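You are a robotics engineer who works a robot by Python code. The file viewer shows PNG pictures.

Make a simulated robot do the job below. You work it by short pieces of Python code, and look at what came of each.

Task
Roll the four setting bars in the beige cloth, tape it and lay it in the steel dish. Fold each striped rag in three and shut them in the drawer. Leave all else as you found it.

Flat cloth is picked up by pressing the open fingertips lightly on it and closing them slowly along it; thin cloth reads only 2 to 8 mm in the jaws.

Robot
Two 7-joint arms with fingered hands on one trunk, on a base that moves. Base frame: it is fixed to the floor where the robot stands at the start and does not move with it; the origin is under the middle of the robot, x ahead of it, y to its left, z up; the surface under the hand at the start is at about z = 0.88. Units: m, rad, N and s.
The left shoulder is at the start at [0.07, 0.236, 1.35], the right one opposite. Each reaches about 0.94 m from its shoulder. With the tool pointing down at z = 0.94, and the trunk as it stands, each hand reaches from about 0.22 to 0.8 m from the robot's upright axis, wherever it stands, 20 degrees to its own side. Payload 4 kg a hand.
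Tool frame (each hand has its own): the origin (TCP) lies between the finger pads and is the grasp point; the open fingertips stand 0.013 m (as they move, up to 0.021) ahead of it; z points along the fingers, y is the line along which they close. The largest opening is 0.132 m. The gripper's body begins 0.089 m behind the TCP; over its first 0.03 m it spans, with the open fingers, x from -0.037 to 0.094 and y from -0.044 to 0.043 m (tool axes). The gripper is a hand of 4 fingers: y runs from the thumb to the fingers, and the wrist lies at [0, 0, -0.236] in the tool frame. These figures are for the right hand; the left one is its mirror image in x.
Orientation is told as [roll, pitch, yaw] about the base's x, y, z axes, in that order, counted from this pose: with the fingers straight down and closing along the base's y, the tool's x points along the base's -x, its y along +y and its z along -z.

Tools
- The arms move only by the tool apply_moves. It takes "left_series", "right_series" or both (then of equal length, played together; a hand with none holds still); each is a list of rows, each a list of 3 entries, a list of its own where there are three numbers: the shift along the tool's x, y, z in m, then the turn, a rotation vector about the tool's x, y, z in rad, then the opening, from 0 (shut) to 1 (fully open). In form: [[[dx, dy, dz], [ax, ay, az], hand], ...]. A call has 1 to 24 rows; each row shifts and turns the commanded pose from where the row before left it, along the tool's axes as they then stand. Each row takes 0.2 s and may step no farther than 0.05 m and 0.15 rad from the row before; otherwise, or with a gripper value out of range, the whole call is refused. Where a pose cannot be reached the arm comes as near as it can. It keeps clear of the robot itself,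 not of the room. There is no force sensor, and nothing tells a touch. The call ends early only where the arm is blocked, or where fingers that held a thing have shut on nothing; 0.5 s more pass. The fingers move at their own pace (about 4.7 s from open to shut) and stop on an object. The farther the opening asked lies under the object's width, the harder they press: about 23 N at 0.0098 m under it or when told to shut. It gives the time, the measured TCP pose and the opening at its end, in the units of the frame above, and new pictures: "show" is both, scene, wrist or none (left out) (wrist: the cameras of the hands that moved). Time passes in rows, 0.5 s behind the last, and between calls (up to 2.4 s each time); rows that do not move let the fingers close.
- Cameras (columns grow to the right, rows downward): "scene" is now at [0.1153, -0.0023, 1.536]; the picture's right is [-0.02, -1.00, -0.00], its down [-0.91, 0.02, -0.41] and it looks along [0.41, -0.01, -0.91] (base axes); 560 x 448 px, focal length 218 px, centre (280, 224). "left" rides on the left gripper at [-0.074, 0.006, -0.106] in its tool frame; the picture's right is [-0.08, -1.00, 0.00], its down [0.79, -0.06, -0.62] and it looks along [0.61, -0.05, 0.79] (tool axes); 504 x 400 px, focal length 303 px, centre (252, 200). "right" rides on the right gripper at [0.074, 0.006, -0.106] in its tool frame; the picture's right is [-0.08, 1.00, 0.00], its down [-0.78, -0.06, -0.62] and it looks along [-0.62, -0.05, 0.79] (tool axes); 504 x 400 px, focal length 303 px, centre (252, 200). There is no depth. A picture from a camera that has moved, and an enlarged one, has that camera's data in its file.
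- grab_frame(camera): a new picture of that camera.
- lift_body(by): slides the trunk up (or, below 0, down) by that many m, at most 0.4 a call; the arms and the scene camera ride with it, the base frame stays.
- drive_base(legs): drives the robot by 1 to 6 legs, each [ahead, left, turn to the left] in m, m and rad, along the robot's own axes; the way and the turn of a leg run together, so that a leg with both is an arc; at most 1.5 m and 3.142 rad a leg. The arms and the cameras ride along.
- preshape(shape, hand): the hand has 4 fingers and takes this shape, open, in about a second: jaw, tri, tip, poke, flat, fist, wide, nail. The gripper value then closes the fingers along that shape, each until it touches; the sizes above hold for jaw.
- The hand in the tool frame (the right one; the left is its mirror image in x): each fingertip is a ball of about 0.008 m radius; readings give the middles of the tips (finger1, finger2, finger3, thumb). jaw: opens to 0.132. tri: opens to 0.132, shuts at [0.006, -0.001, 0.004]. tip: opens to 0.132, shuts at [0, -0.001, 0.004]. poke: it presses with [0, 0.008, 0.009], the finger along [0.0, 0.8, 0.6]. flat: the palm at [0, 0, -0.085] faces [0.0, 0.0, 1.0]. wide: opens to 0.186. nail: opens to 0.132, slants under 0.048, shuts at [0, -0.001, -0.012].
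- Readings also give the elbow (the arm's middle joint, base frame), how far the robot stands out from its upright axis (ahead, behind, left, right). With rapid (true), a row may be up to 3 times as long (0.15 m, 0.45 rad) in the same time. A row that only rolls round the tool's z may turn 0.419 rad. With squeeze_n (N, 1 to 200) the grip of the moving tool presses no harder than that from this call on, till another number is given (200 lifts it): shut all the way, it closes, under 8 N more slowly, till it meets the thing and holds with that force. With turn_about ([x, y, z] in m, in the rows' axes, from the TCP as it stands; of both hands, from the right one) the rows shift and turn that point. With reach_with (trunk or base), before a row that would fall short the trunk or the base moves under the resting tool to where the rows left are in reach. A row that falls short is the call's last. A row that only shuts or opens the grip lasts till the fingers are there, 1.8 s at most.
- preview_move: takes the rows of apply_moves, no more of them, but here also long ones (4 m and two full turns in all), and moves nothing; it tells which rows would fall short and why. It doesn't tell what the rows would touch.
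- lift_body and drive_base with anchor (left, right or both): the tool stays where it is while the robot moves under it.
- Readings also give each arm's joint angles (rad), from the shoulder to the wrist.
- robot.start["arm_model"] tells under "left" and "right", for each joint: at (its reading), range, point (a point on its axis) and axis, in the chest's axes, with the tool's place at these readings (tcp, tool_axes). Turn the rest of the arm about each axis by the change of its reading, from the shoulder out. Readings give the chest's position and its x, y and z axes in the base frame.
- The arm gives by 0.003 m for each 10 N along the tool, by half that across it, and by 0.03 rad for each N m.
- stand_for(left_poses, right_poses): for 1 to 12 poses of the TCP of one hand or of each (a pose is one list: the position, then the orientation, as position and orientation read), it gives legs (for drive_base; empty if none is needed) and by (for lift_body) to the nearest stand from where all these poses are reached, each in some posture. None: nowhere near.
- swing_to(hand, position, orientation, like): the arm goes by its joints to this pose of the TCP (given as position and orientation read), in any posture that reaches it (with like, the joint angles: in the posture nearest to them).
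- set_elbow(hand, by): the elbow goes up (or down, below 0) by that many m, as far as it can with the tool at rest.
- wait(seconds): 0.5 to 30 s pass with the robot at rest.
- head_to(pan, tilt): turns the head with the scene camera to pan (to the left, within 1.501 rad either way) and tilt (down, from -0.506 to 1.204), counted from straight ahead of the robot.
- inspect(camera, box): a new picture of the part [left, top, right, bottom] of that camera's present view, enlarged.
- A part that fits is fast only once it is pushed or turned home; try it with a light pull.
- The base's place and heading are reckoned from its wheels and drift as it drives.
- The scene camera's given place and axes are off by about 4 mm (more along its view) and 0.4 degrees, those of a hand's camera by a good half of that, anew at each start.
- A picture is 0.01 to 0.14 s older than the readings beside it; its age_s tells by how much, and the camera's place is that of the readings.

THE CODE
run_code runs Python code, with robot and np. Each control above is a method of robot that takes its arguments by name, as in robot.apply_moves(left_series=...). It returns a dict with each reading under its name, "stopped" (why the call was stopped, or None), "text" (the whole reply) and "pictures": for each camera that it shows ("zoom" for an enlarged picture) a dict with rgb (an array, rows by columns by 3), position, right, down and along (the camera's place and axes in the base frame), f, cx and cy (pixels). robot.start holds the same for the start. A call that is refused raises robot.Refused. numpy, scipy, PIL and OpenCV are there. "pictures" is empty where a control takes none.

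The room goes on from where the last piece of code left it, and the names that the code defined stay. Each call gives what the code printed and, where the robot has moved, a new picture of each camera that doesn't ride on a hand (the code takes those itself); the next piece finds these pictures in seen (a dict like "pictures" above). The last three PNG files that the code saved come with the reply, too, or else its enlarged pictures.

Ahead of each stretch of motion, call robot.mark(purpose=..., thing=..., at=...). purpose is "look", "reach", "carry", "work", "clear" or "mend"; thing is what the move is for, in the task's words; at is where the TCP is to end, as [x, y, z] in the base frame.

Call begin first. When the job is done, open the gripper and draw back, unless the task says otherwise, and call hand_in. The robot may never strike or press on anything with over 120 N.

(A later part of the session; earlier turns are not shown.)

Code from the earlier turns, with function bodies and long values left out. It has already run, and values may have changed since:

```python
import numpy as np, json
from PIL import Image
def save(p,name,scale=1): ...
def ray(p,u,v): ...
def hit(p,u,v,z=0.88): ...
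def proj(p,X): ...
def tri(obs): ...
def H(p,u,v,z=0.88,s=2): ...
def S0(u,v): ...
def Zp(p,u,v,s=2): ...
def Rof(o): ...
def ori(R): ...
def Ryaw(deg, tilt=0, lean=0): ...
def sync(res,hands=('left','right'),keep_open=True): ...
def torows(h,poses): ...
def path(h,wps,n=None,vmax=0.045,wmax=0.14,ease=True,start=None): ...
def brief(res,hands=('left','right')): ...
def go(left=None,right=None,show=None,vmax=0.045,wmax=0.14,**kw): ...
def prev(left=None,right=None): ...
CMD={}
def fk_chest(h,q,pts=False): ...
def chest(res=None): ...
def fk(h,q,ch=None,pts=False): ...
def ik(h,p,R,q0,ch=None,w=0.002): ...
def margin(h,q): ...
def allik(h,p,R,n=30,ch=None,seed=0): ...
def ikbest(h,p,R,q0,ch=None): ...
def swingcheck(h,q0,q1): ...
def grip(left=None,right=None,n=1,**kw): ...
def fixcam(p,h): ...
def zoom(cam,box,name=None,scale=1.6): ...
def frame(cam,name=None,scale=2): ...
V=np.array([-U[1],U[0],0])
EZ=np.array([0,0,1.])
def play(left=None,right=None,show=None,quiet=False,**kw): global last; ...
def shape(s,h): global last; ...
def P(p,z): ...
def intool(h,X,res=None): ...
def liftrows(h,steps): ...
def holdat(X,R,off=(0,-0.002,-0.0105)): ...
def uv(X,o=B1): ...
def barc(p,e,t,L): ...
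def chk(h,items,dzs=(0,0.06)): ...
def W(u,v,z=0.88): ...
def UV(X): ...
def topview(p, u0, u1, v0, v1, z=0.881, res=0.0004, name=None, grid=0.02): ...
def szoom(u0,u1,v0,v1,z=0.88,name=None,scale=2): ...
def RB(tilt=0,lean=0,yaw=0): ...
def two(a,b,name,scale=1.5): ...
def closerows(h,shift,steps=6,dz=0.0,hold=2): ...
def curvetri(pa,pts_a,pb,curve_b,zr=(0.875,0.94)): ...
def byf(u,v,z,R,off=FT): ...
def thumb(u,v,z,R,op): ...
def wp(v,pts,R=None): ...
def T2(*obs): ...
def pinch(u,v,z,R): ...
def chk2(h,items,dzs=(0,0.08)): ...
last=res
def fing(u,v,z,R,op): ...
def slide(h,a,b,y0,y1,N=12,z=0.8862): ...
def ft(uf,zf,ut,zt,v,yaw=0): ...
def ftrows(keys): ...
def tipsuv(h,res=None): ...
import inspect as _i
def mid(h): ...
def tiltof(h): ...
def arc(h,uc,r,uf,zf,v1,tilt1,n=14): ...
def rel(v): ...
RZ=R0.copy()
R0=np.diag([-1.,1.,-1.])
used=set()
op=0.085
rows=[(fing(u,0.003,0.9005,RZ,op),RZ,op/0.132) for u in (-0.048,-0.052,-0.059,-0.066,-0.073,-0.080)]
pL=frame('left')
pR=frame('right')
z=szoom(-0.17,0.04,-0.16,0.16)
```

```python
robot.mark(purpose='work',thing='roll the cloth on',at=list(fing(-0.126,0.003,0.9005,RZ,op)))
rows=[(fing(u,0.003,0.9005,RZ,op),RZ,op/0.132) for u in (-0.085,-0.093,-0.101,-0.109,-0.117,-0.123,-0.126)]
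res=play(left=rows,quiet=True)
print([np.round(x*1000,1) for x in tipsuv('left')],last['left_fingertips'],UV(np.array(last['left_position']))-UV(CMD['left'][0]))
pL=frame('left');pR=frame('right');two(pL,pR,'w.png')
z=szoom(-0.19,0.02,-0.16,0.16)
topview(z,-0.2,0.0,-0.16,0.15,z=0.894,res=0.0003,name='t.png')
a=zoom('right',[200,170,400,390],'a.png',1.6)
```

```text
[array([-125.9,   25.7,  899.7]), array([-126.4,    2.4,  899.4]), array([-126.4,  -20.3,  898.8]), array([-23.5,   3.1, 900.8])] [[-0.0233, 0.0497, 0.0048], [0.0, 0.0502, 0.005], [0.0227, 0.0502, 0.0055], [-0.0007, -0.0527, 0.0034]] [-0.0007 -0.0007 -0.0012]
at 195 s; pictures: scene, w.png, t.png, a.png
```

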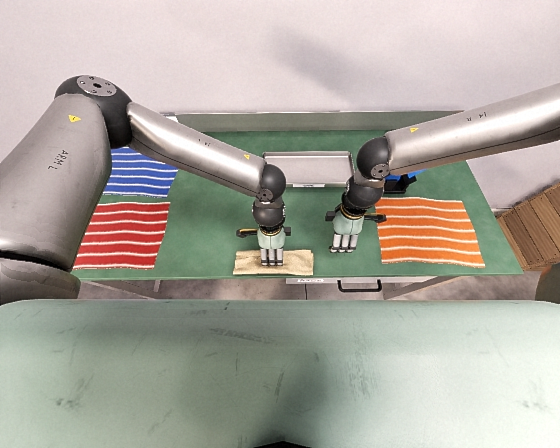

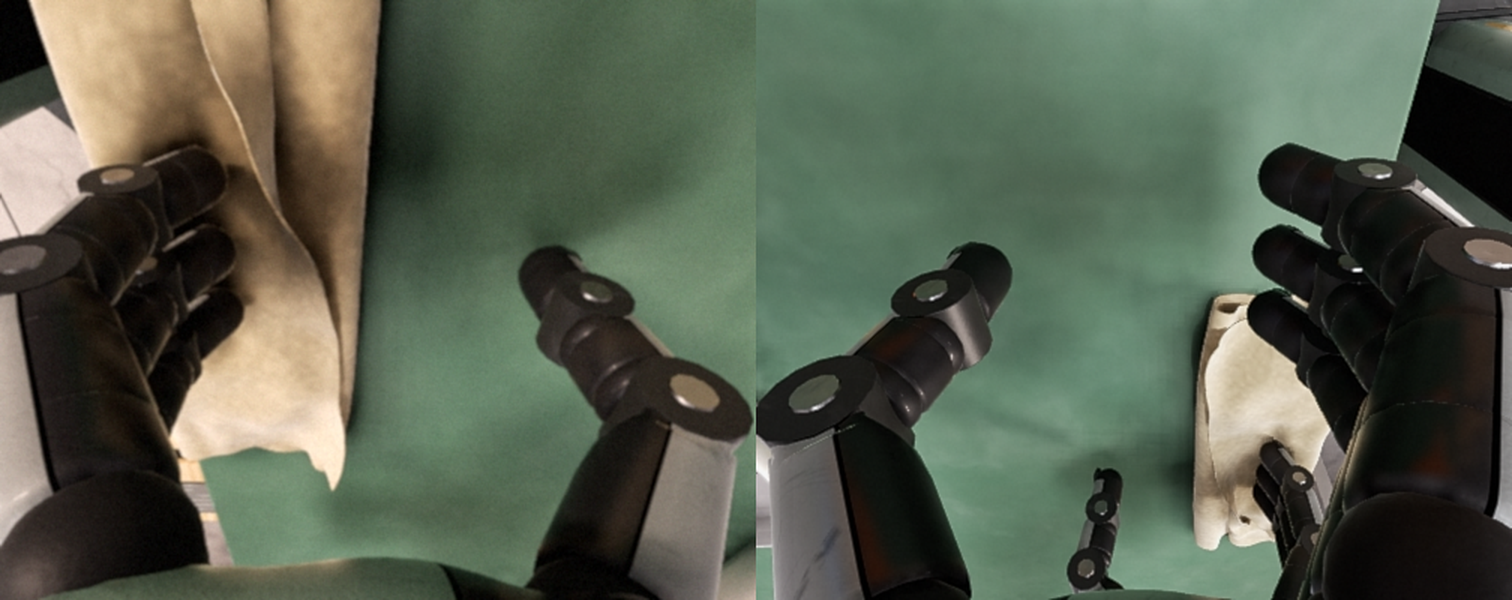

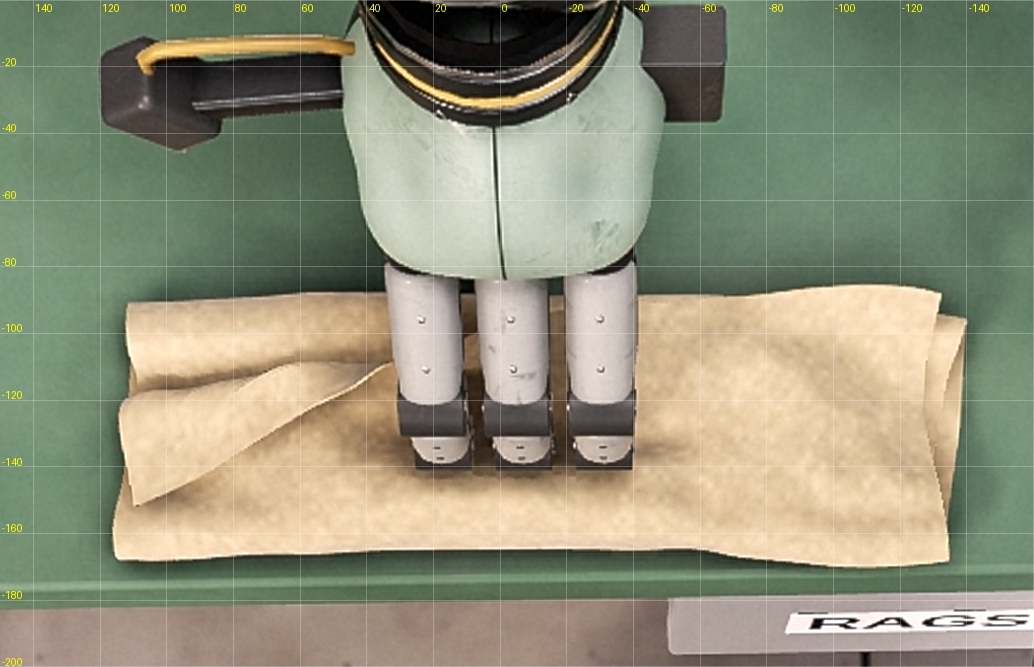

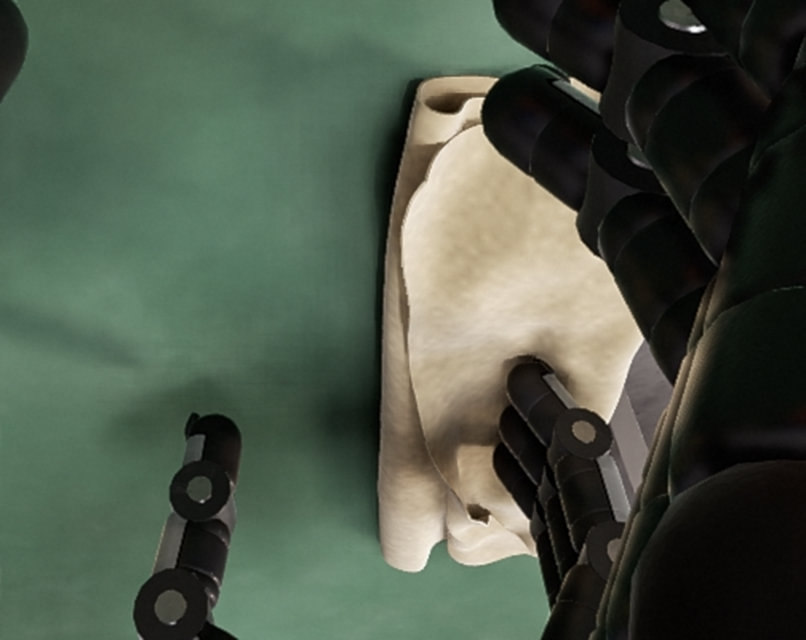

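```python
R6=RB(5)
robot.mark(purpose='mend',thing='roll of beige cloth: push back from the edge',at=list(fing(-0.080,0.003,0.8895,R6,op)))
res=go(left=[(fing(-0.128,0.002,0.915,RZ,op),RZ,op,2),(fing(-0.172,0.002,0.916,R6,op),R6,op,3),(fing(-0.181,0.002,0.8895,R6,op),R6,op,3)],quiet=True)
print(res['stopped'],[np.round(x*1000,1) for x in tipsuv('left')])
pL=frame('left');pR=frame('right');two(pL,pR,'w.png')
z=szoom(-0.19,0.02,-0.16,0.16)
topview(z,-0.2,0.0,-0.16,0.15,z=0.894,res=0.0003,name='t.png')
```

```text
None [array([-182.2,   24.8,  888.7]), array([-183.8,    1.6,  888.3]), array([-182.9,  -21.4,  888.1]), array([-79.4,   2. , 898.5])]
at 198 s; pictures: scene, w.png, t.png
```

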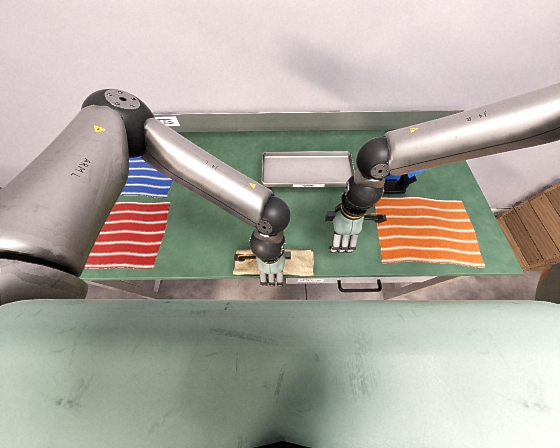

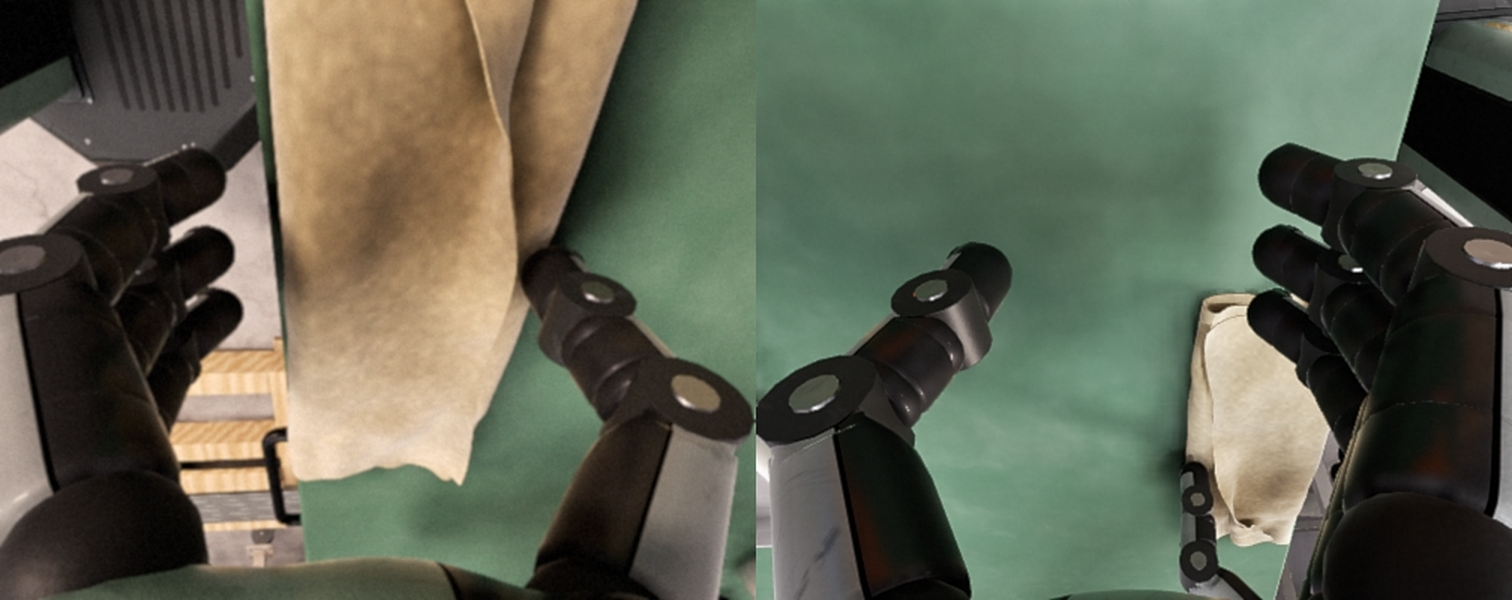

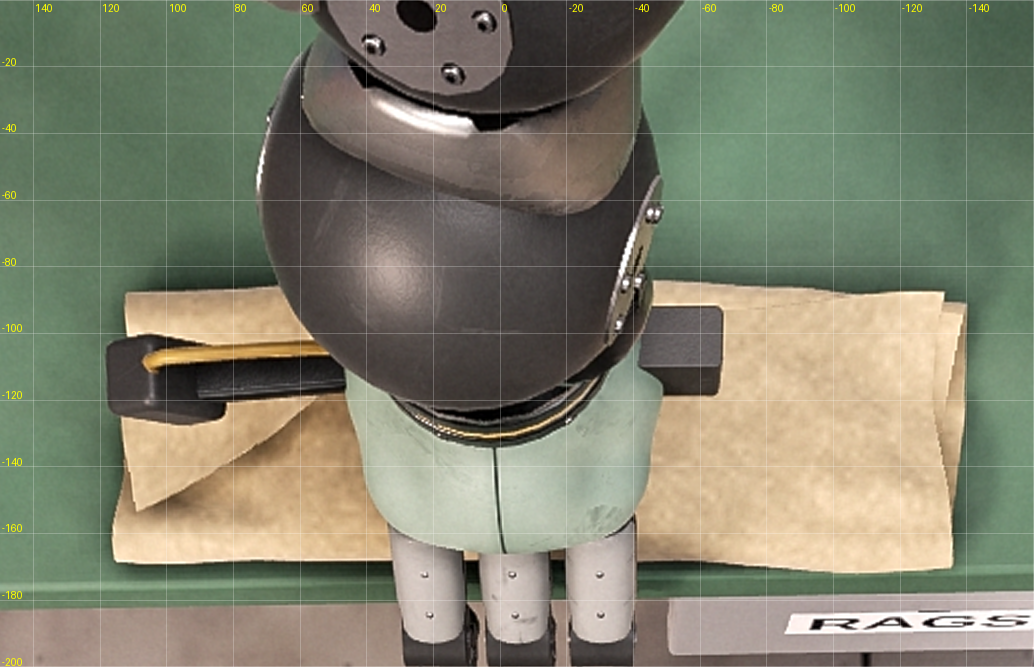

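```python
R10=RB(11)
robot.mark(purpose='work',thing='roll of beige cloth: snug the bars and push back from the edge',at=list(fing(-0.125,0.002,0.896,R10,op)))
rows=[(fing(u,0.002,z_,RB(t),op),RB(t),op/0.132) for u,z_,t in ((-0.178,0.894,8),(-0.171,0.896,11),(-0.162,0.896,11),(-0.153,0.896,11),(-0.144,0.896,11),(-0.135,0.896,11),(-0.127,0.896,11),(-0.122,0.896,11))]
res=play(left=rows,quiet=True)
print(res['stopped'],[np.round(x*1000,1) for x in tipsuv('left')])
pL=frame('left');pR=frame('right');two(pL,pR,'w.png')
z=szoom(-0.19,0.02,-0.16,0.16)
topview(z,-0.2,0.0,-0.16,0.15,z=0.894,res=0.0003,name='t.png')
a=zoom('right',[200,170,400,390],'a.png',1.6)
```

```text
None [array([-124.2,   24.8,  895.2]), array([-125.8,    1.6,  894.7]), array([-125. ,  -21.4,  894.5]), array([-23. ,   1.9, 915.4])]
at 201 s; pictures: scene, w.png, t.png, a.png
```

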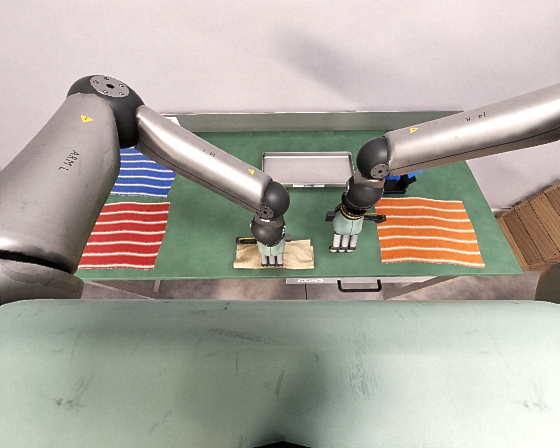

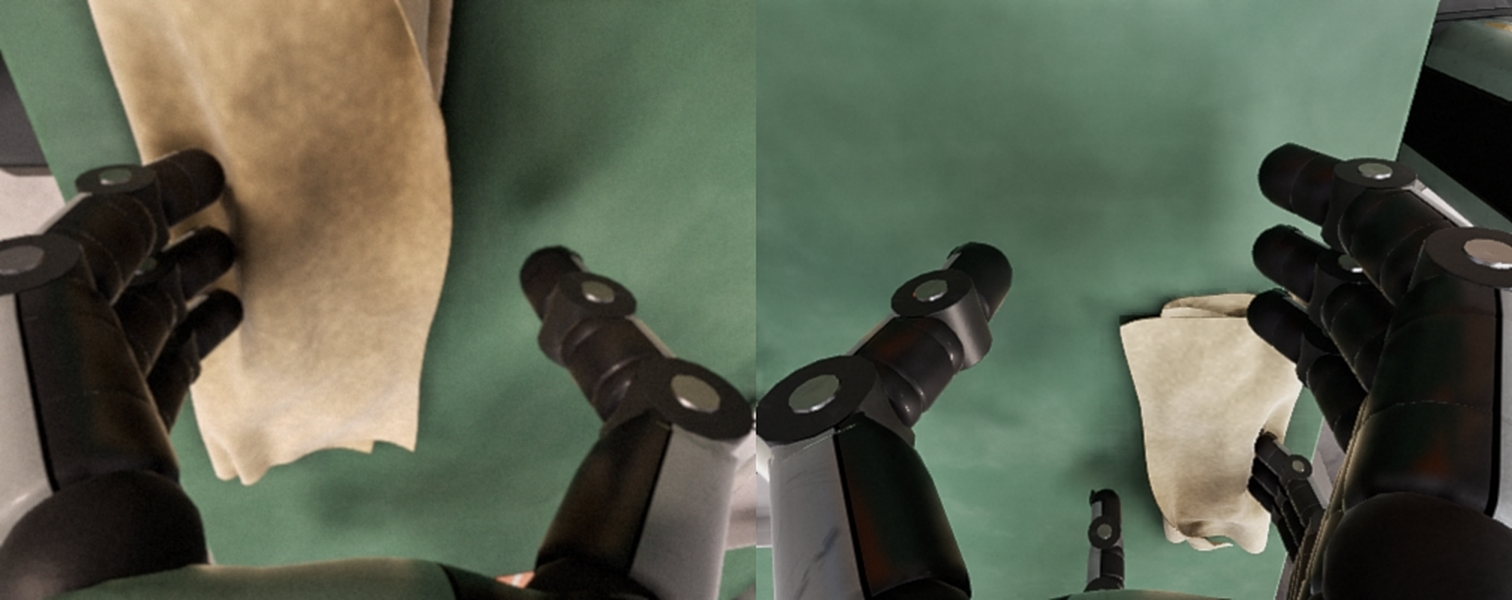

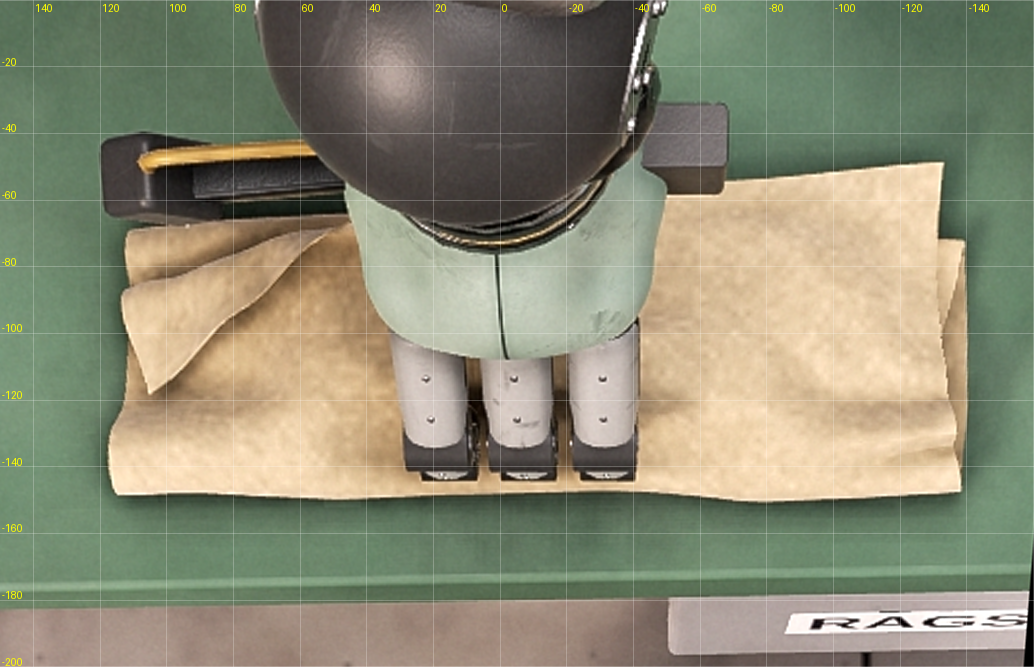

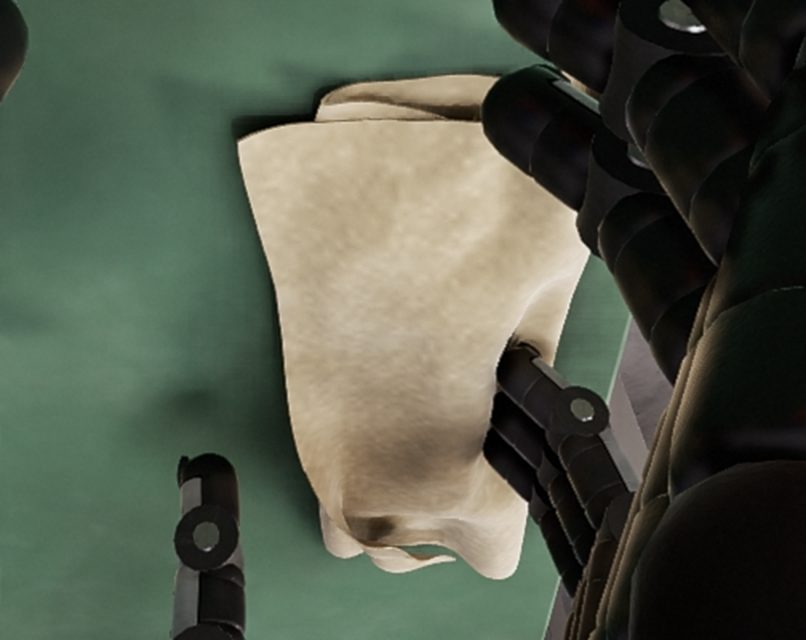

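```python
robot.mark(purpose='work',thing='roll of beige cloth: push back from the edge',at=list(fing(-0.020,0.002,0.895,R10,op)))
rows=[(fing(u,0.002,0.8955,R10,op),R10,op/0.132) for u in (-0.116,-0.105,-0.091,-0.077,-0.063,-0.049,-0.036,-0.026,-0.020)]
res=play(left=rows,quiet=True)
print(res['stopped'],[np.round(x*1000,1) for x in tipsuv('left')])
pL=frame('left');pR=frame('right');two(pL,pR,'w.png')
z=szoom(-0.10,0.11,-0.16,0.16)
topview(z,-0.1,0.1,-0.16,0.15,z=0.894,res=0.0003,name='t.png')
a=zoom('right',[100,170,300,390],'a.png',1.6)
```

```text
None [array([-21. ,  25.2, 894.8]), array([-22.6,   2. , 894.3]), array([-21.8, -21. , 894.1]), array([ 80.2,   2.3, 914.8])]
at 205 s; pictures: scene, w.png, t.png, a.png
```

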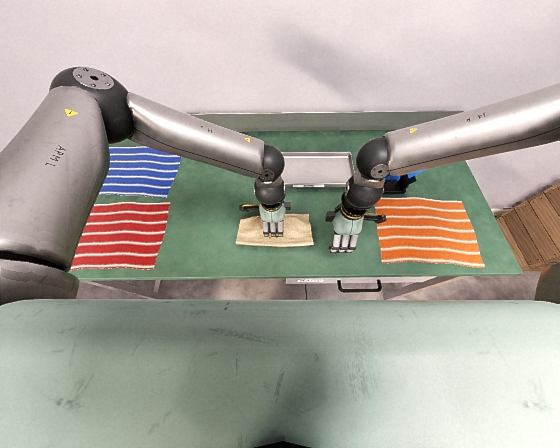

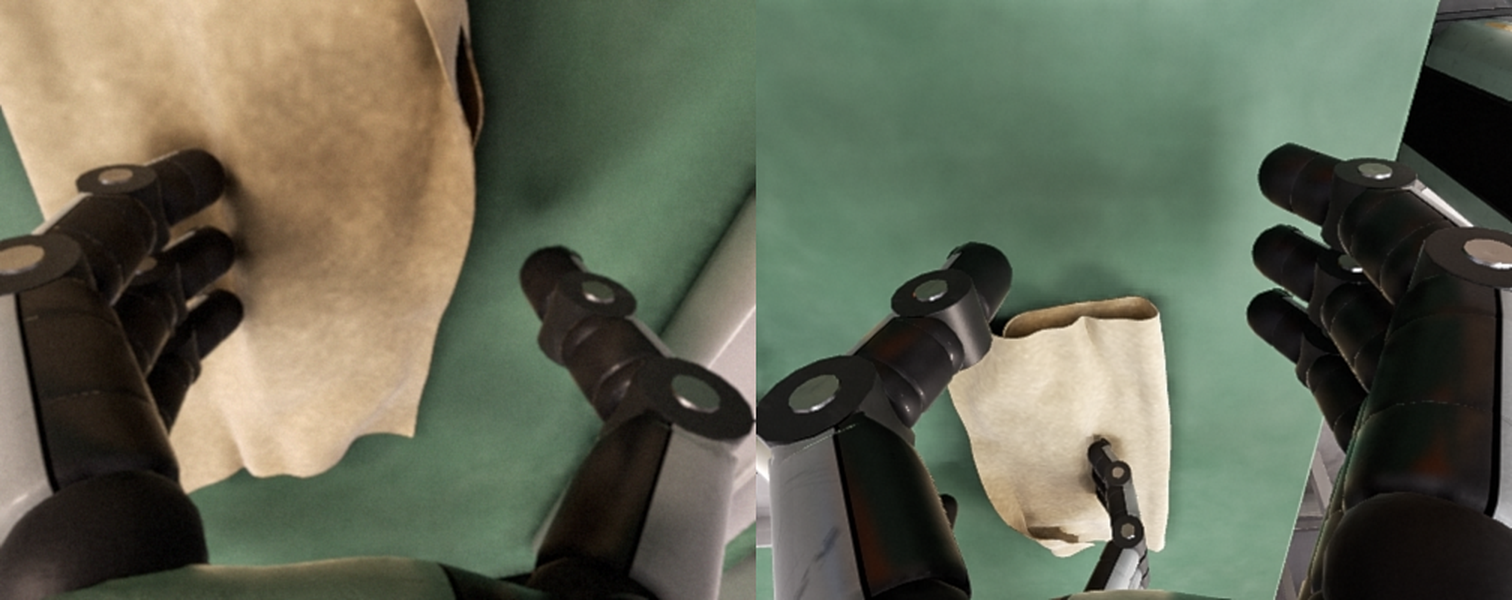

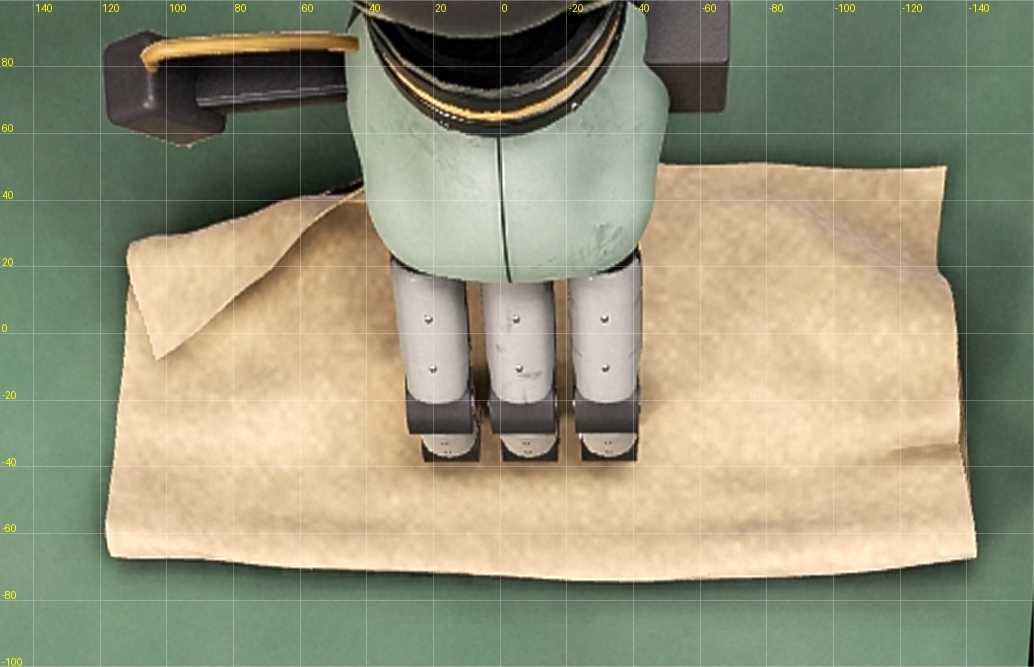

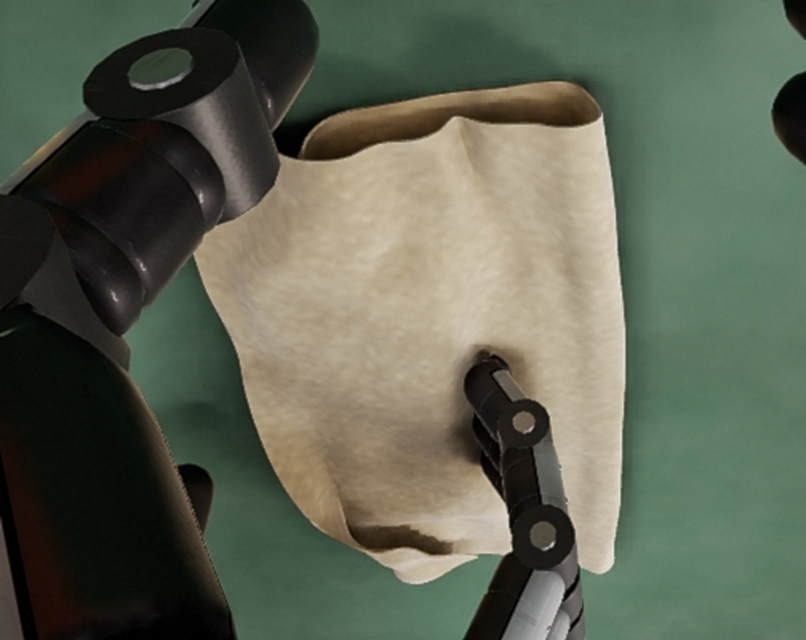

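```python
a=zoom('left',[220,0,380,130],'a.png',2)
topview(pL,-0.08,0.09,-0.10,0.12,z=0.892,res=0.00025,name='t.png')
b=zoom('right',[130,300,290,400],'b.png',2)
```

```text
at 205 s; pictures: a.png, t.png, b.png
```

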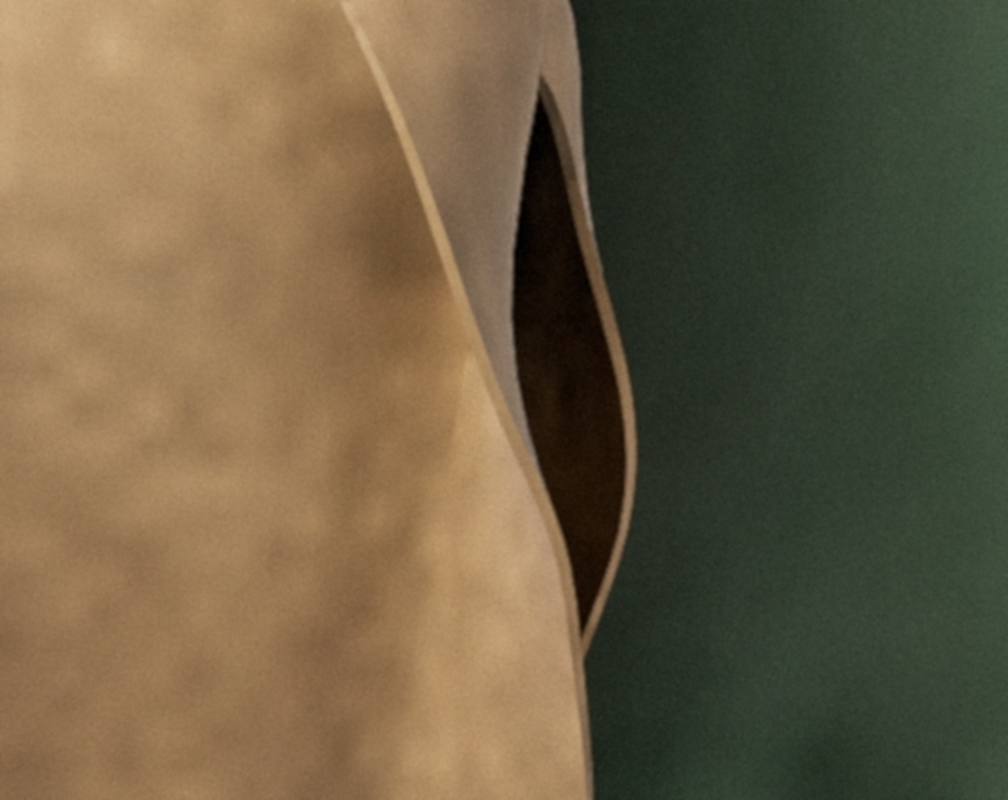

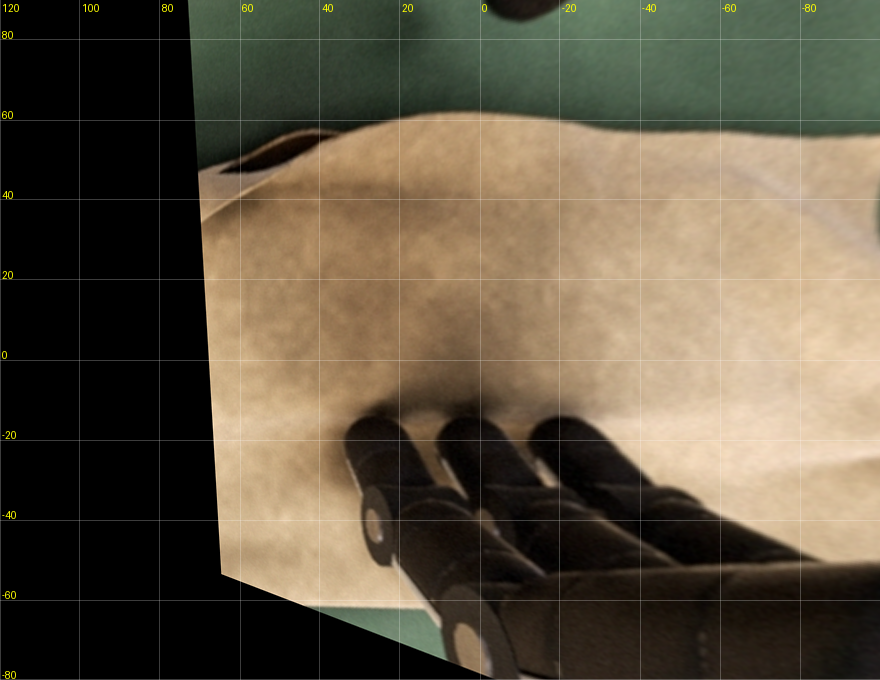

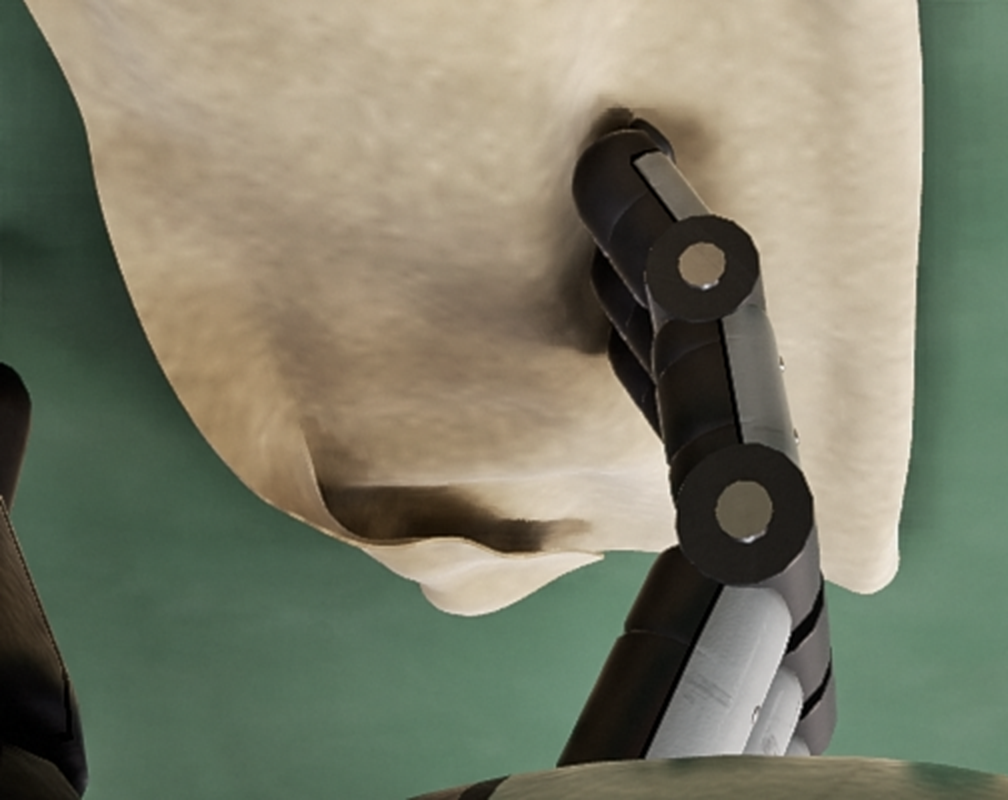

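```python
op=0.074;R5=RB(5)
robot.mark(purpose='mend',thing='setting bars: push them into the fold of the cloth',at=list(fing(-0.005,0.002,0.897,R5,op)))
res=go(left=[(fing(-0.024,0.002,0.917,R10,0.085),R10,op,2),(fing(0.045,0.002,0.921,R5,op),R5,op,3),(fing(0.053,0.002,0.8975,R5,op),R5,op,3)],quiet=True)
print(res['stopped'],[np.round(x*1000,1) for x in tipsuv('left')])
pL=frame('left');pR=frame('right');two(pL,pR,'w.png')
z=szoom(-0.10,0.11,-0.16,0.16)
topview(z,-0.1,0.1,-0.16,0.15,z=0.894,res=0.0003,name='t.png')
```

```text
None [array([ 51.4,  24.2, 895.5]), array([ 51.6,   2.3, 895.3]), array([ 51.2, -20.8, 896.4]), array([142.9,   0.7, 904.7])]
at 207 s; pictures: scene, w.png, t.png
```

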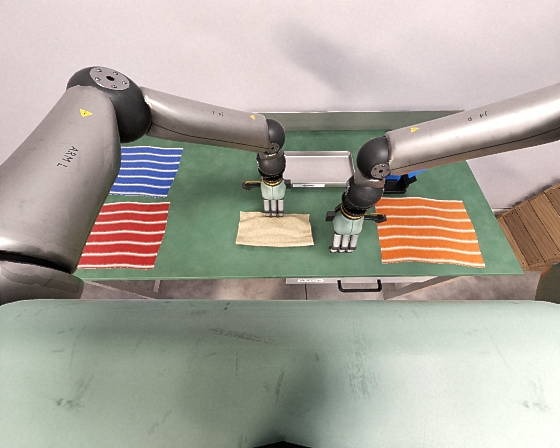

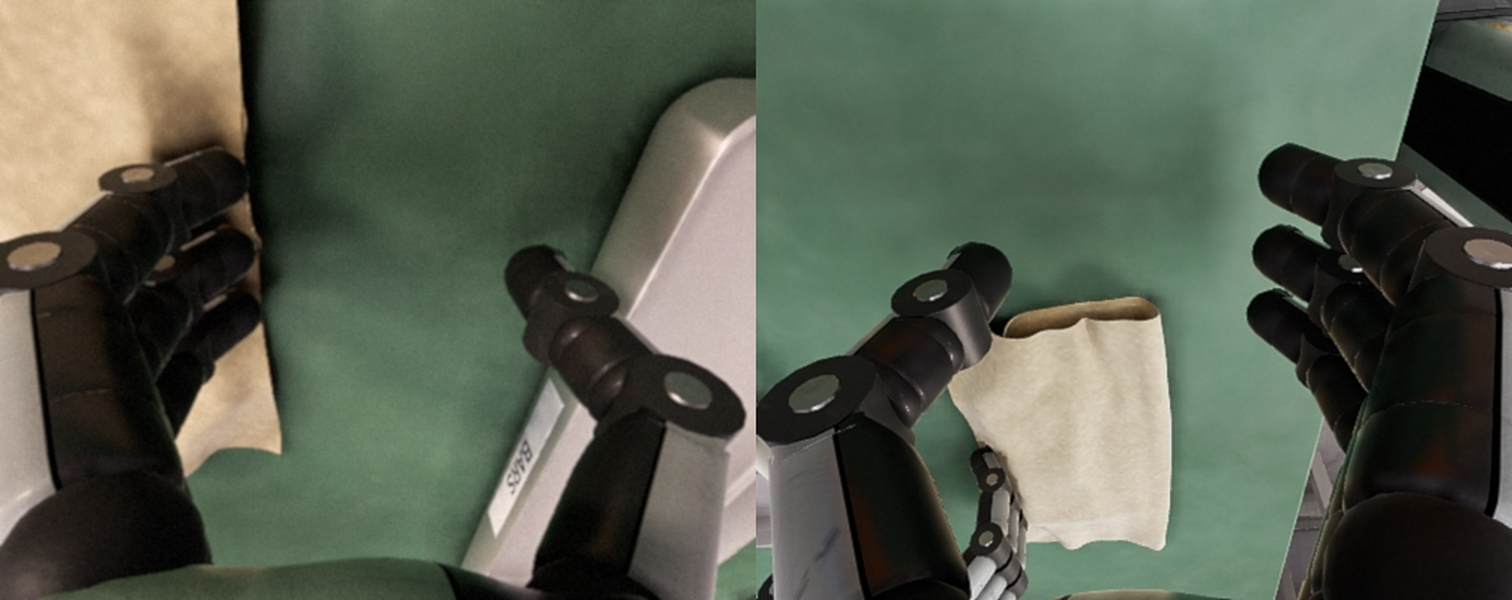

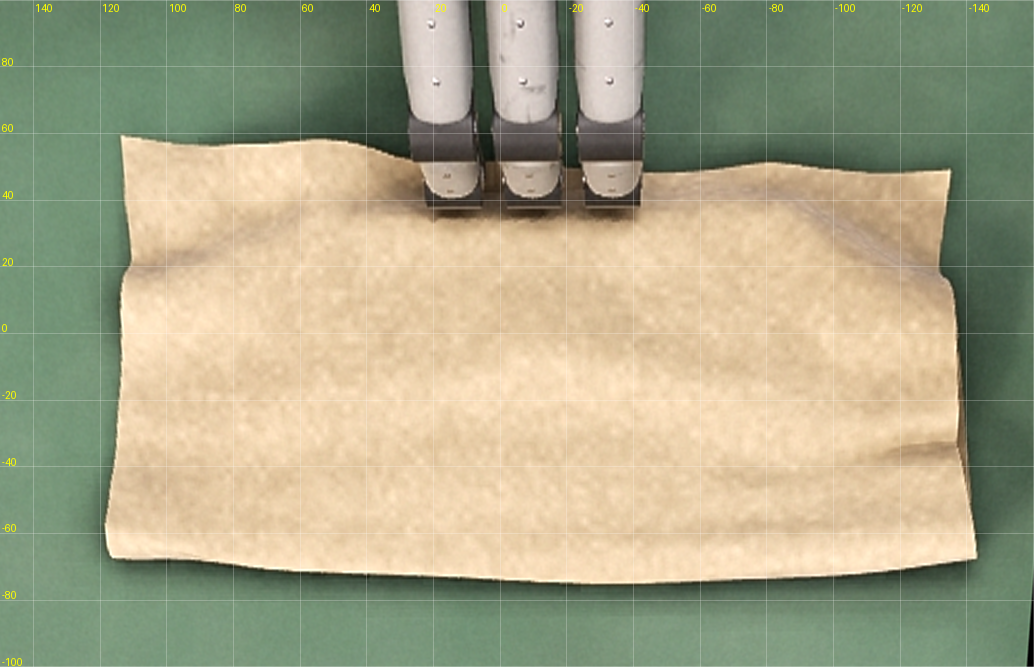

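```python
rows=[(fing(u,0.002,0.8975,R5,op),R5,op/0.132) for u in (0.048,0.040,0.030,0.020,0.010,0.001,-0.004)]
res=play(left=rows,quiet=True)
print(res['stopped'],[np.round(x*1000,1) for x in tipsuv('left')])
pL=frame('left');pR=frame('right');two(pL,pR,'w.png')
z=szoom(-0.13,0.08,-0.16,0.16)
topview(z,-0.13,0.08,-0.16,0.15,z=0.894,res=0.0003,name='t.png')
```

```text
None [array([ -5.4,  23.8, 895.4]), array([ -5.3,   1.9, 895.2]), array([ -5.6, -21.2, 896.3]), array([ 86.1,   0.3, 904.6])]
at 210 s; pictures: scene, w.png, t.png
```

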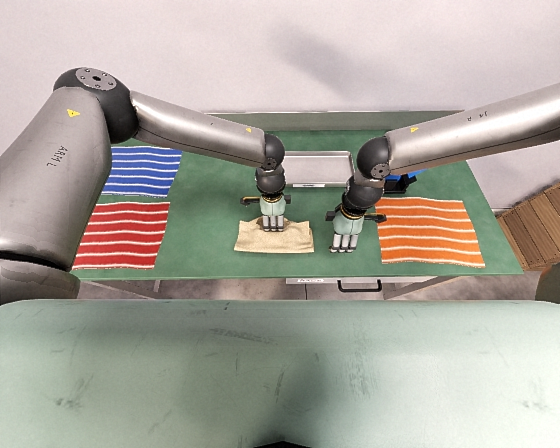

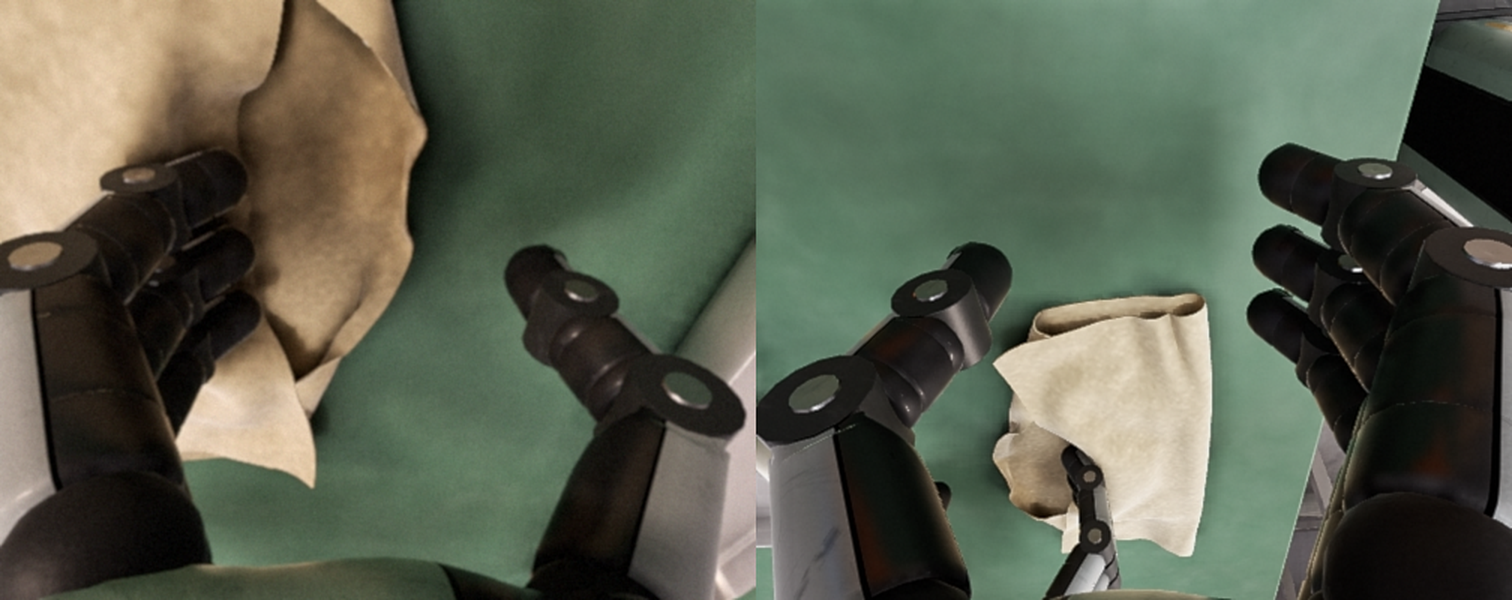

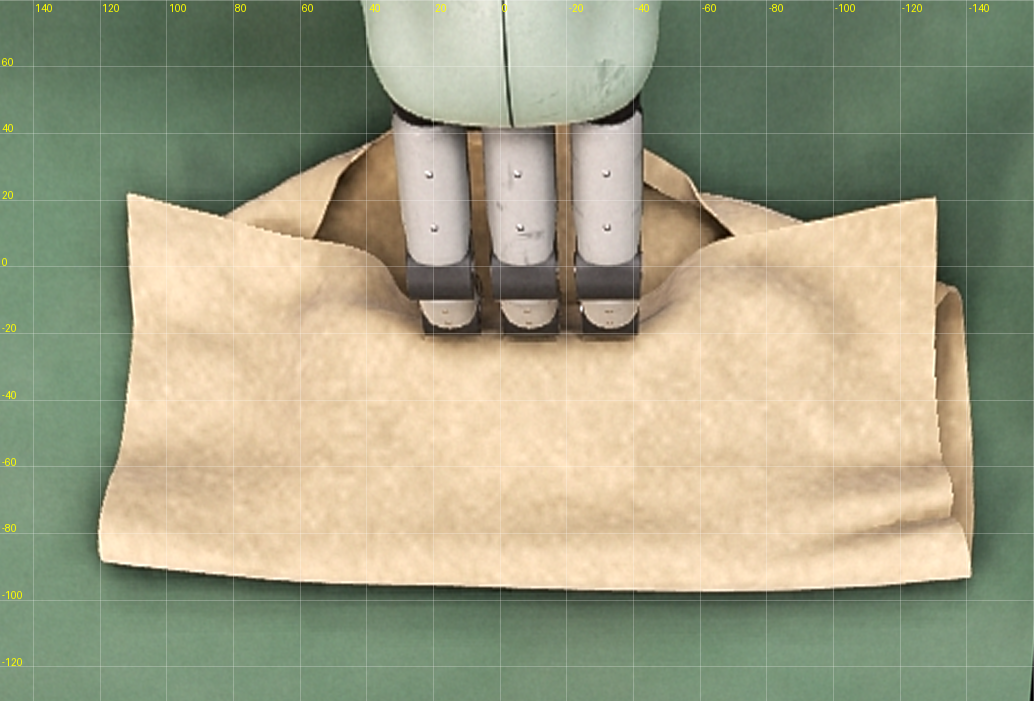

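```python
robot.mark(purpose='mend',thing='setting bars: push them into the fold of the cloth',at=list(fing(-0.060,0.002,0.897,R5,op)))
rows=[(fing(u,0.002,0.8975,R5,op),R5,op/0.132) for u in (-0.009,-0.018,-0.028,-0.038,-0.048,-0.056,-0.060)]
res=play(left=rows,quiet=True)
print(res['stopped'],[np.round(x*1000,1) for x in tipsuv('left')])
pL=frame('left');pR=frame('right');two(pL,pR,'w.png')
z=szoom(-0.16,0.08,-0.16,0.16)
topview(z,-0.16,0.07,-0.16,0.15,z=0.894,res=0.0003,name='t.png')
```

```text
None [array([-61.8,  24. , 896.2]), array([-61.6,   2.1, 896. ]), array([-62. , -21. , 897.1]), array([ 29.7,   0.3, 905.4])]
at 213 s; pictures: scene, w.png, t.png
```

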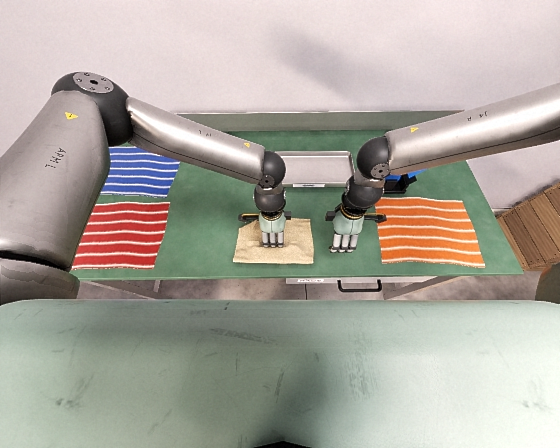

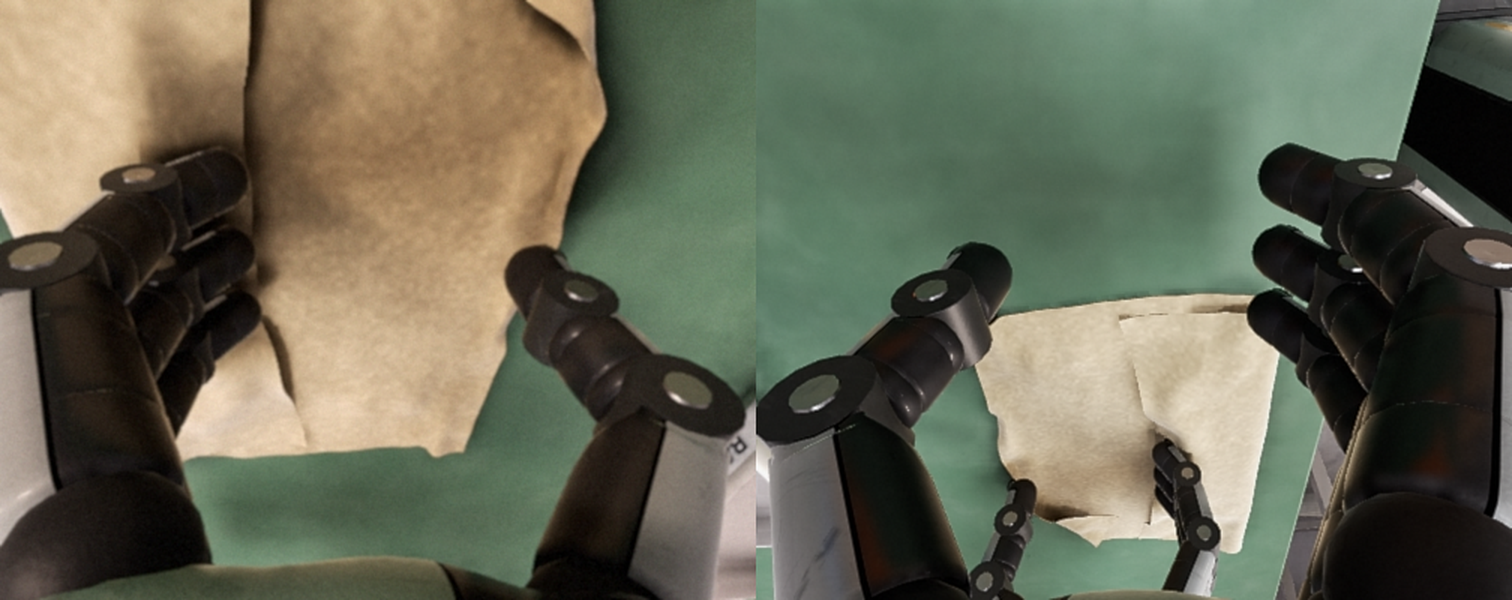

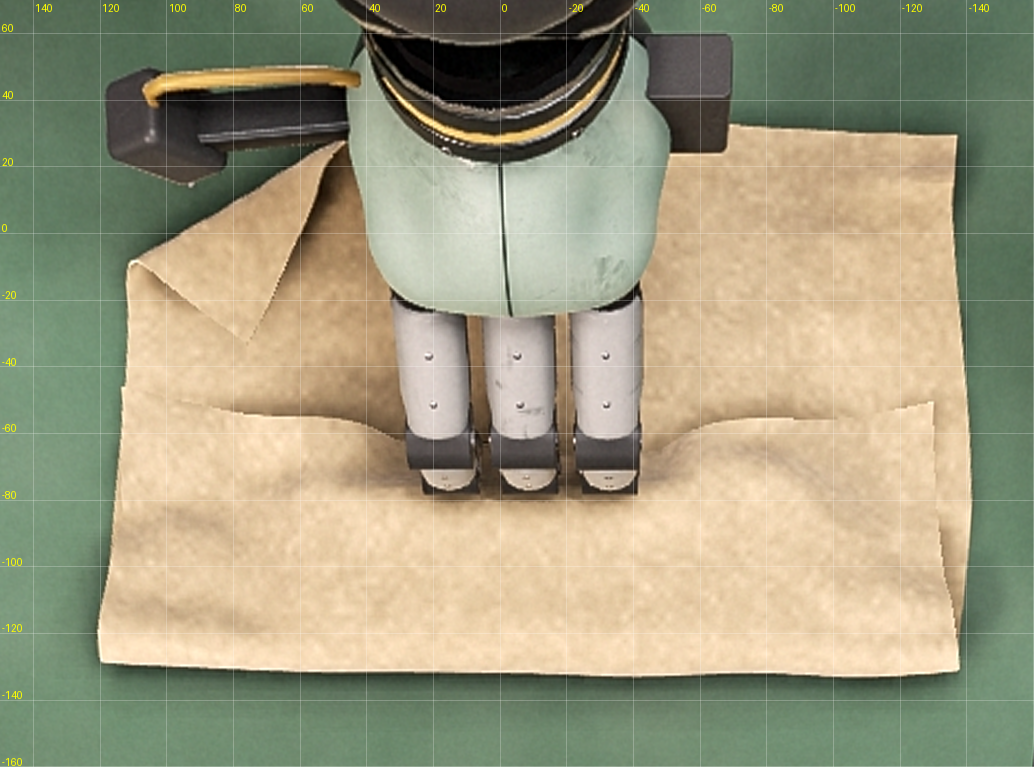

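```python
gl=ft(-41,0.915,22,0.915,0.093);gr=ft(-26,0.915,38,0.915,-0.099)
robot.mark(purpose='reach',thing='far edge of the beige cloth',at=list(gl[0]))
res=go(left=[(fing(-0.056,0.010,0.920,R5,op),R5,gl[2]*0.132,2),(gl[0]+EZ*0.004-V*0.02,gl[1],gl[2]*0.132,3),(gl[0],gl[1],gl[2]*0.132,2)],
       right=[(gr[0]+EZ*0.015-V*0.025,gr[1],gr[2]*0.132,5),(gr[0],gr[1],gr[2]*0.132,2)],quiet=True)
for h in ('left','right'): print([np.round(x*1000,1) for x in tipsuv(h)])
pL=frame('left');pR=frame('right');two(pL,pR,'w.png')
a=topview(pL,-0.14,0.07,-0.02,0.16,z=0.882,res=0.0003)
b=topview(pR,-0.14,0.07,-0.16,0.02,z=0.881,res=0.0003)
im=Image.new('RGB',(a.width+b.width,a.height));im.paste(a,(0,0));im.paste(b,(a.width,0));im.save('t.png')
z=szoom(-0.16,0.08,-0.16,0.16)
topview(z,-0.16,0.07,-0.16,0.15,z=0.882,res=0.0003,name='z.png')
```

```text
[array([-42.4, 115.6, 913.5]), array([-42.5,  92.3, 912.8]), array([-42.7,  69.1, 912.8]), array([ 20.3,  92.7, 913.5])]
[array([ -25.5, -122.5,  913.7]), array([-26.7, -99.9, 913.6]), array([-27. , -77.5, 912.8]), array([  36.3, -100.5,  914.4])]
at 216 s; pictures: scene, w.png, t.png, z.png
```

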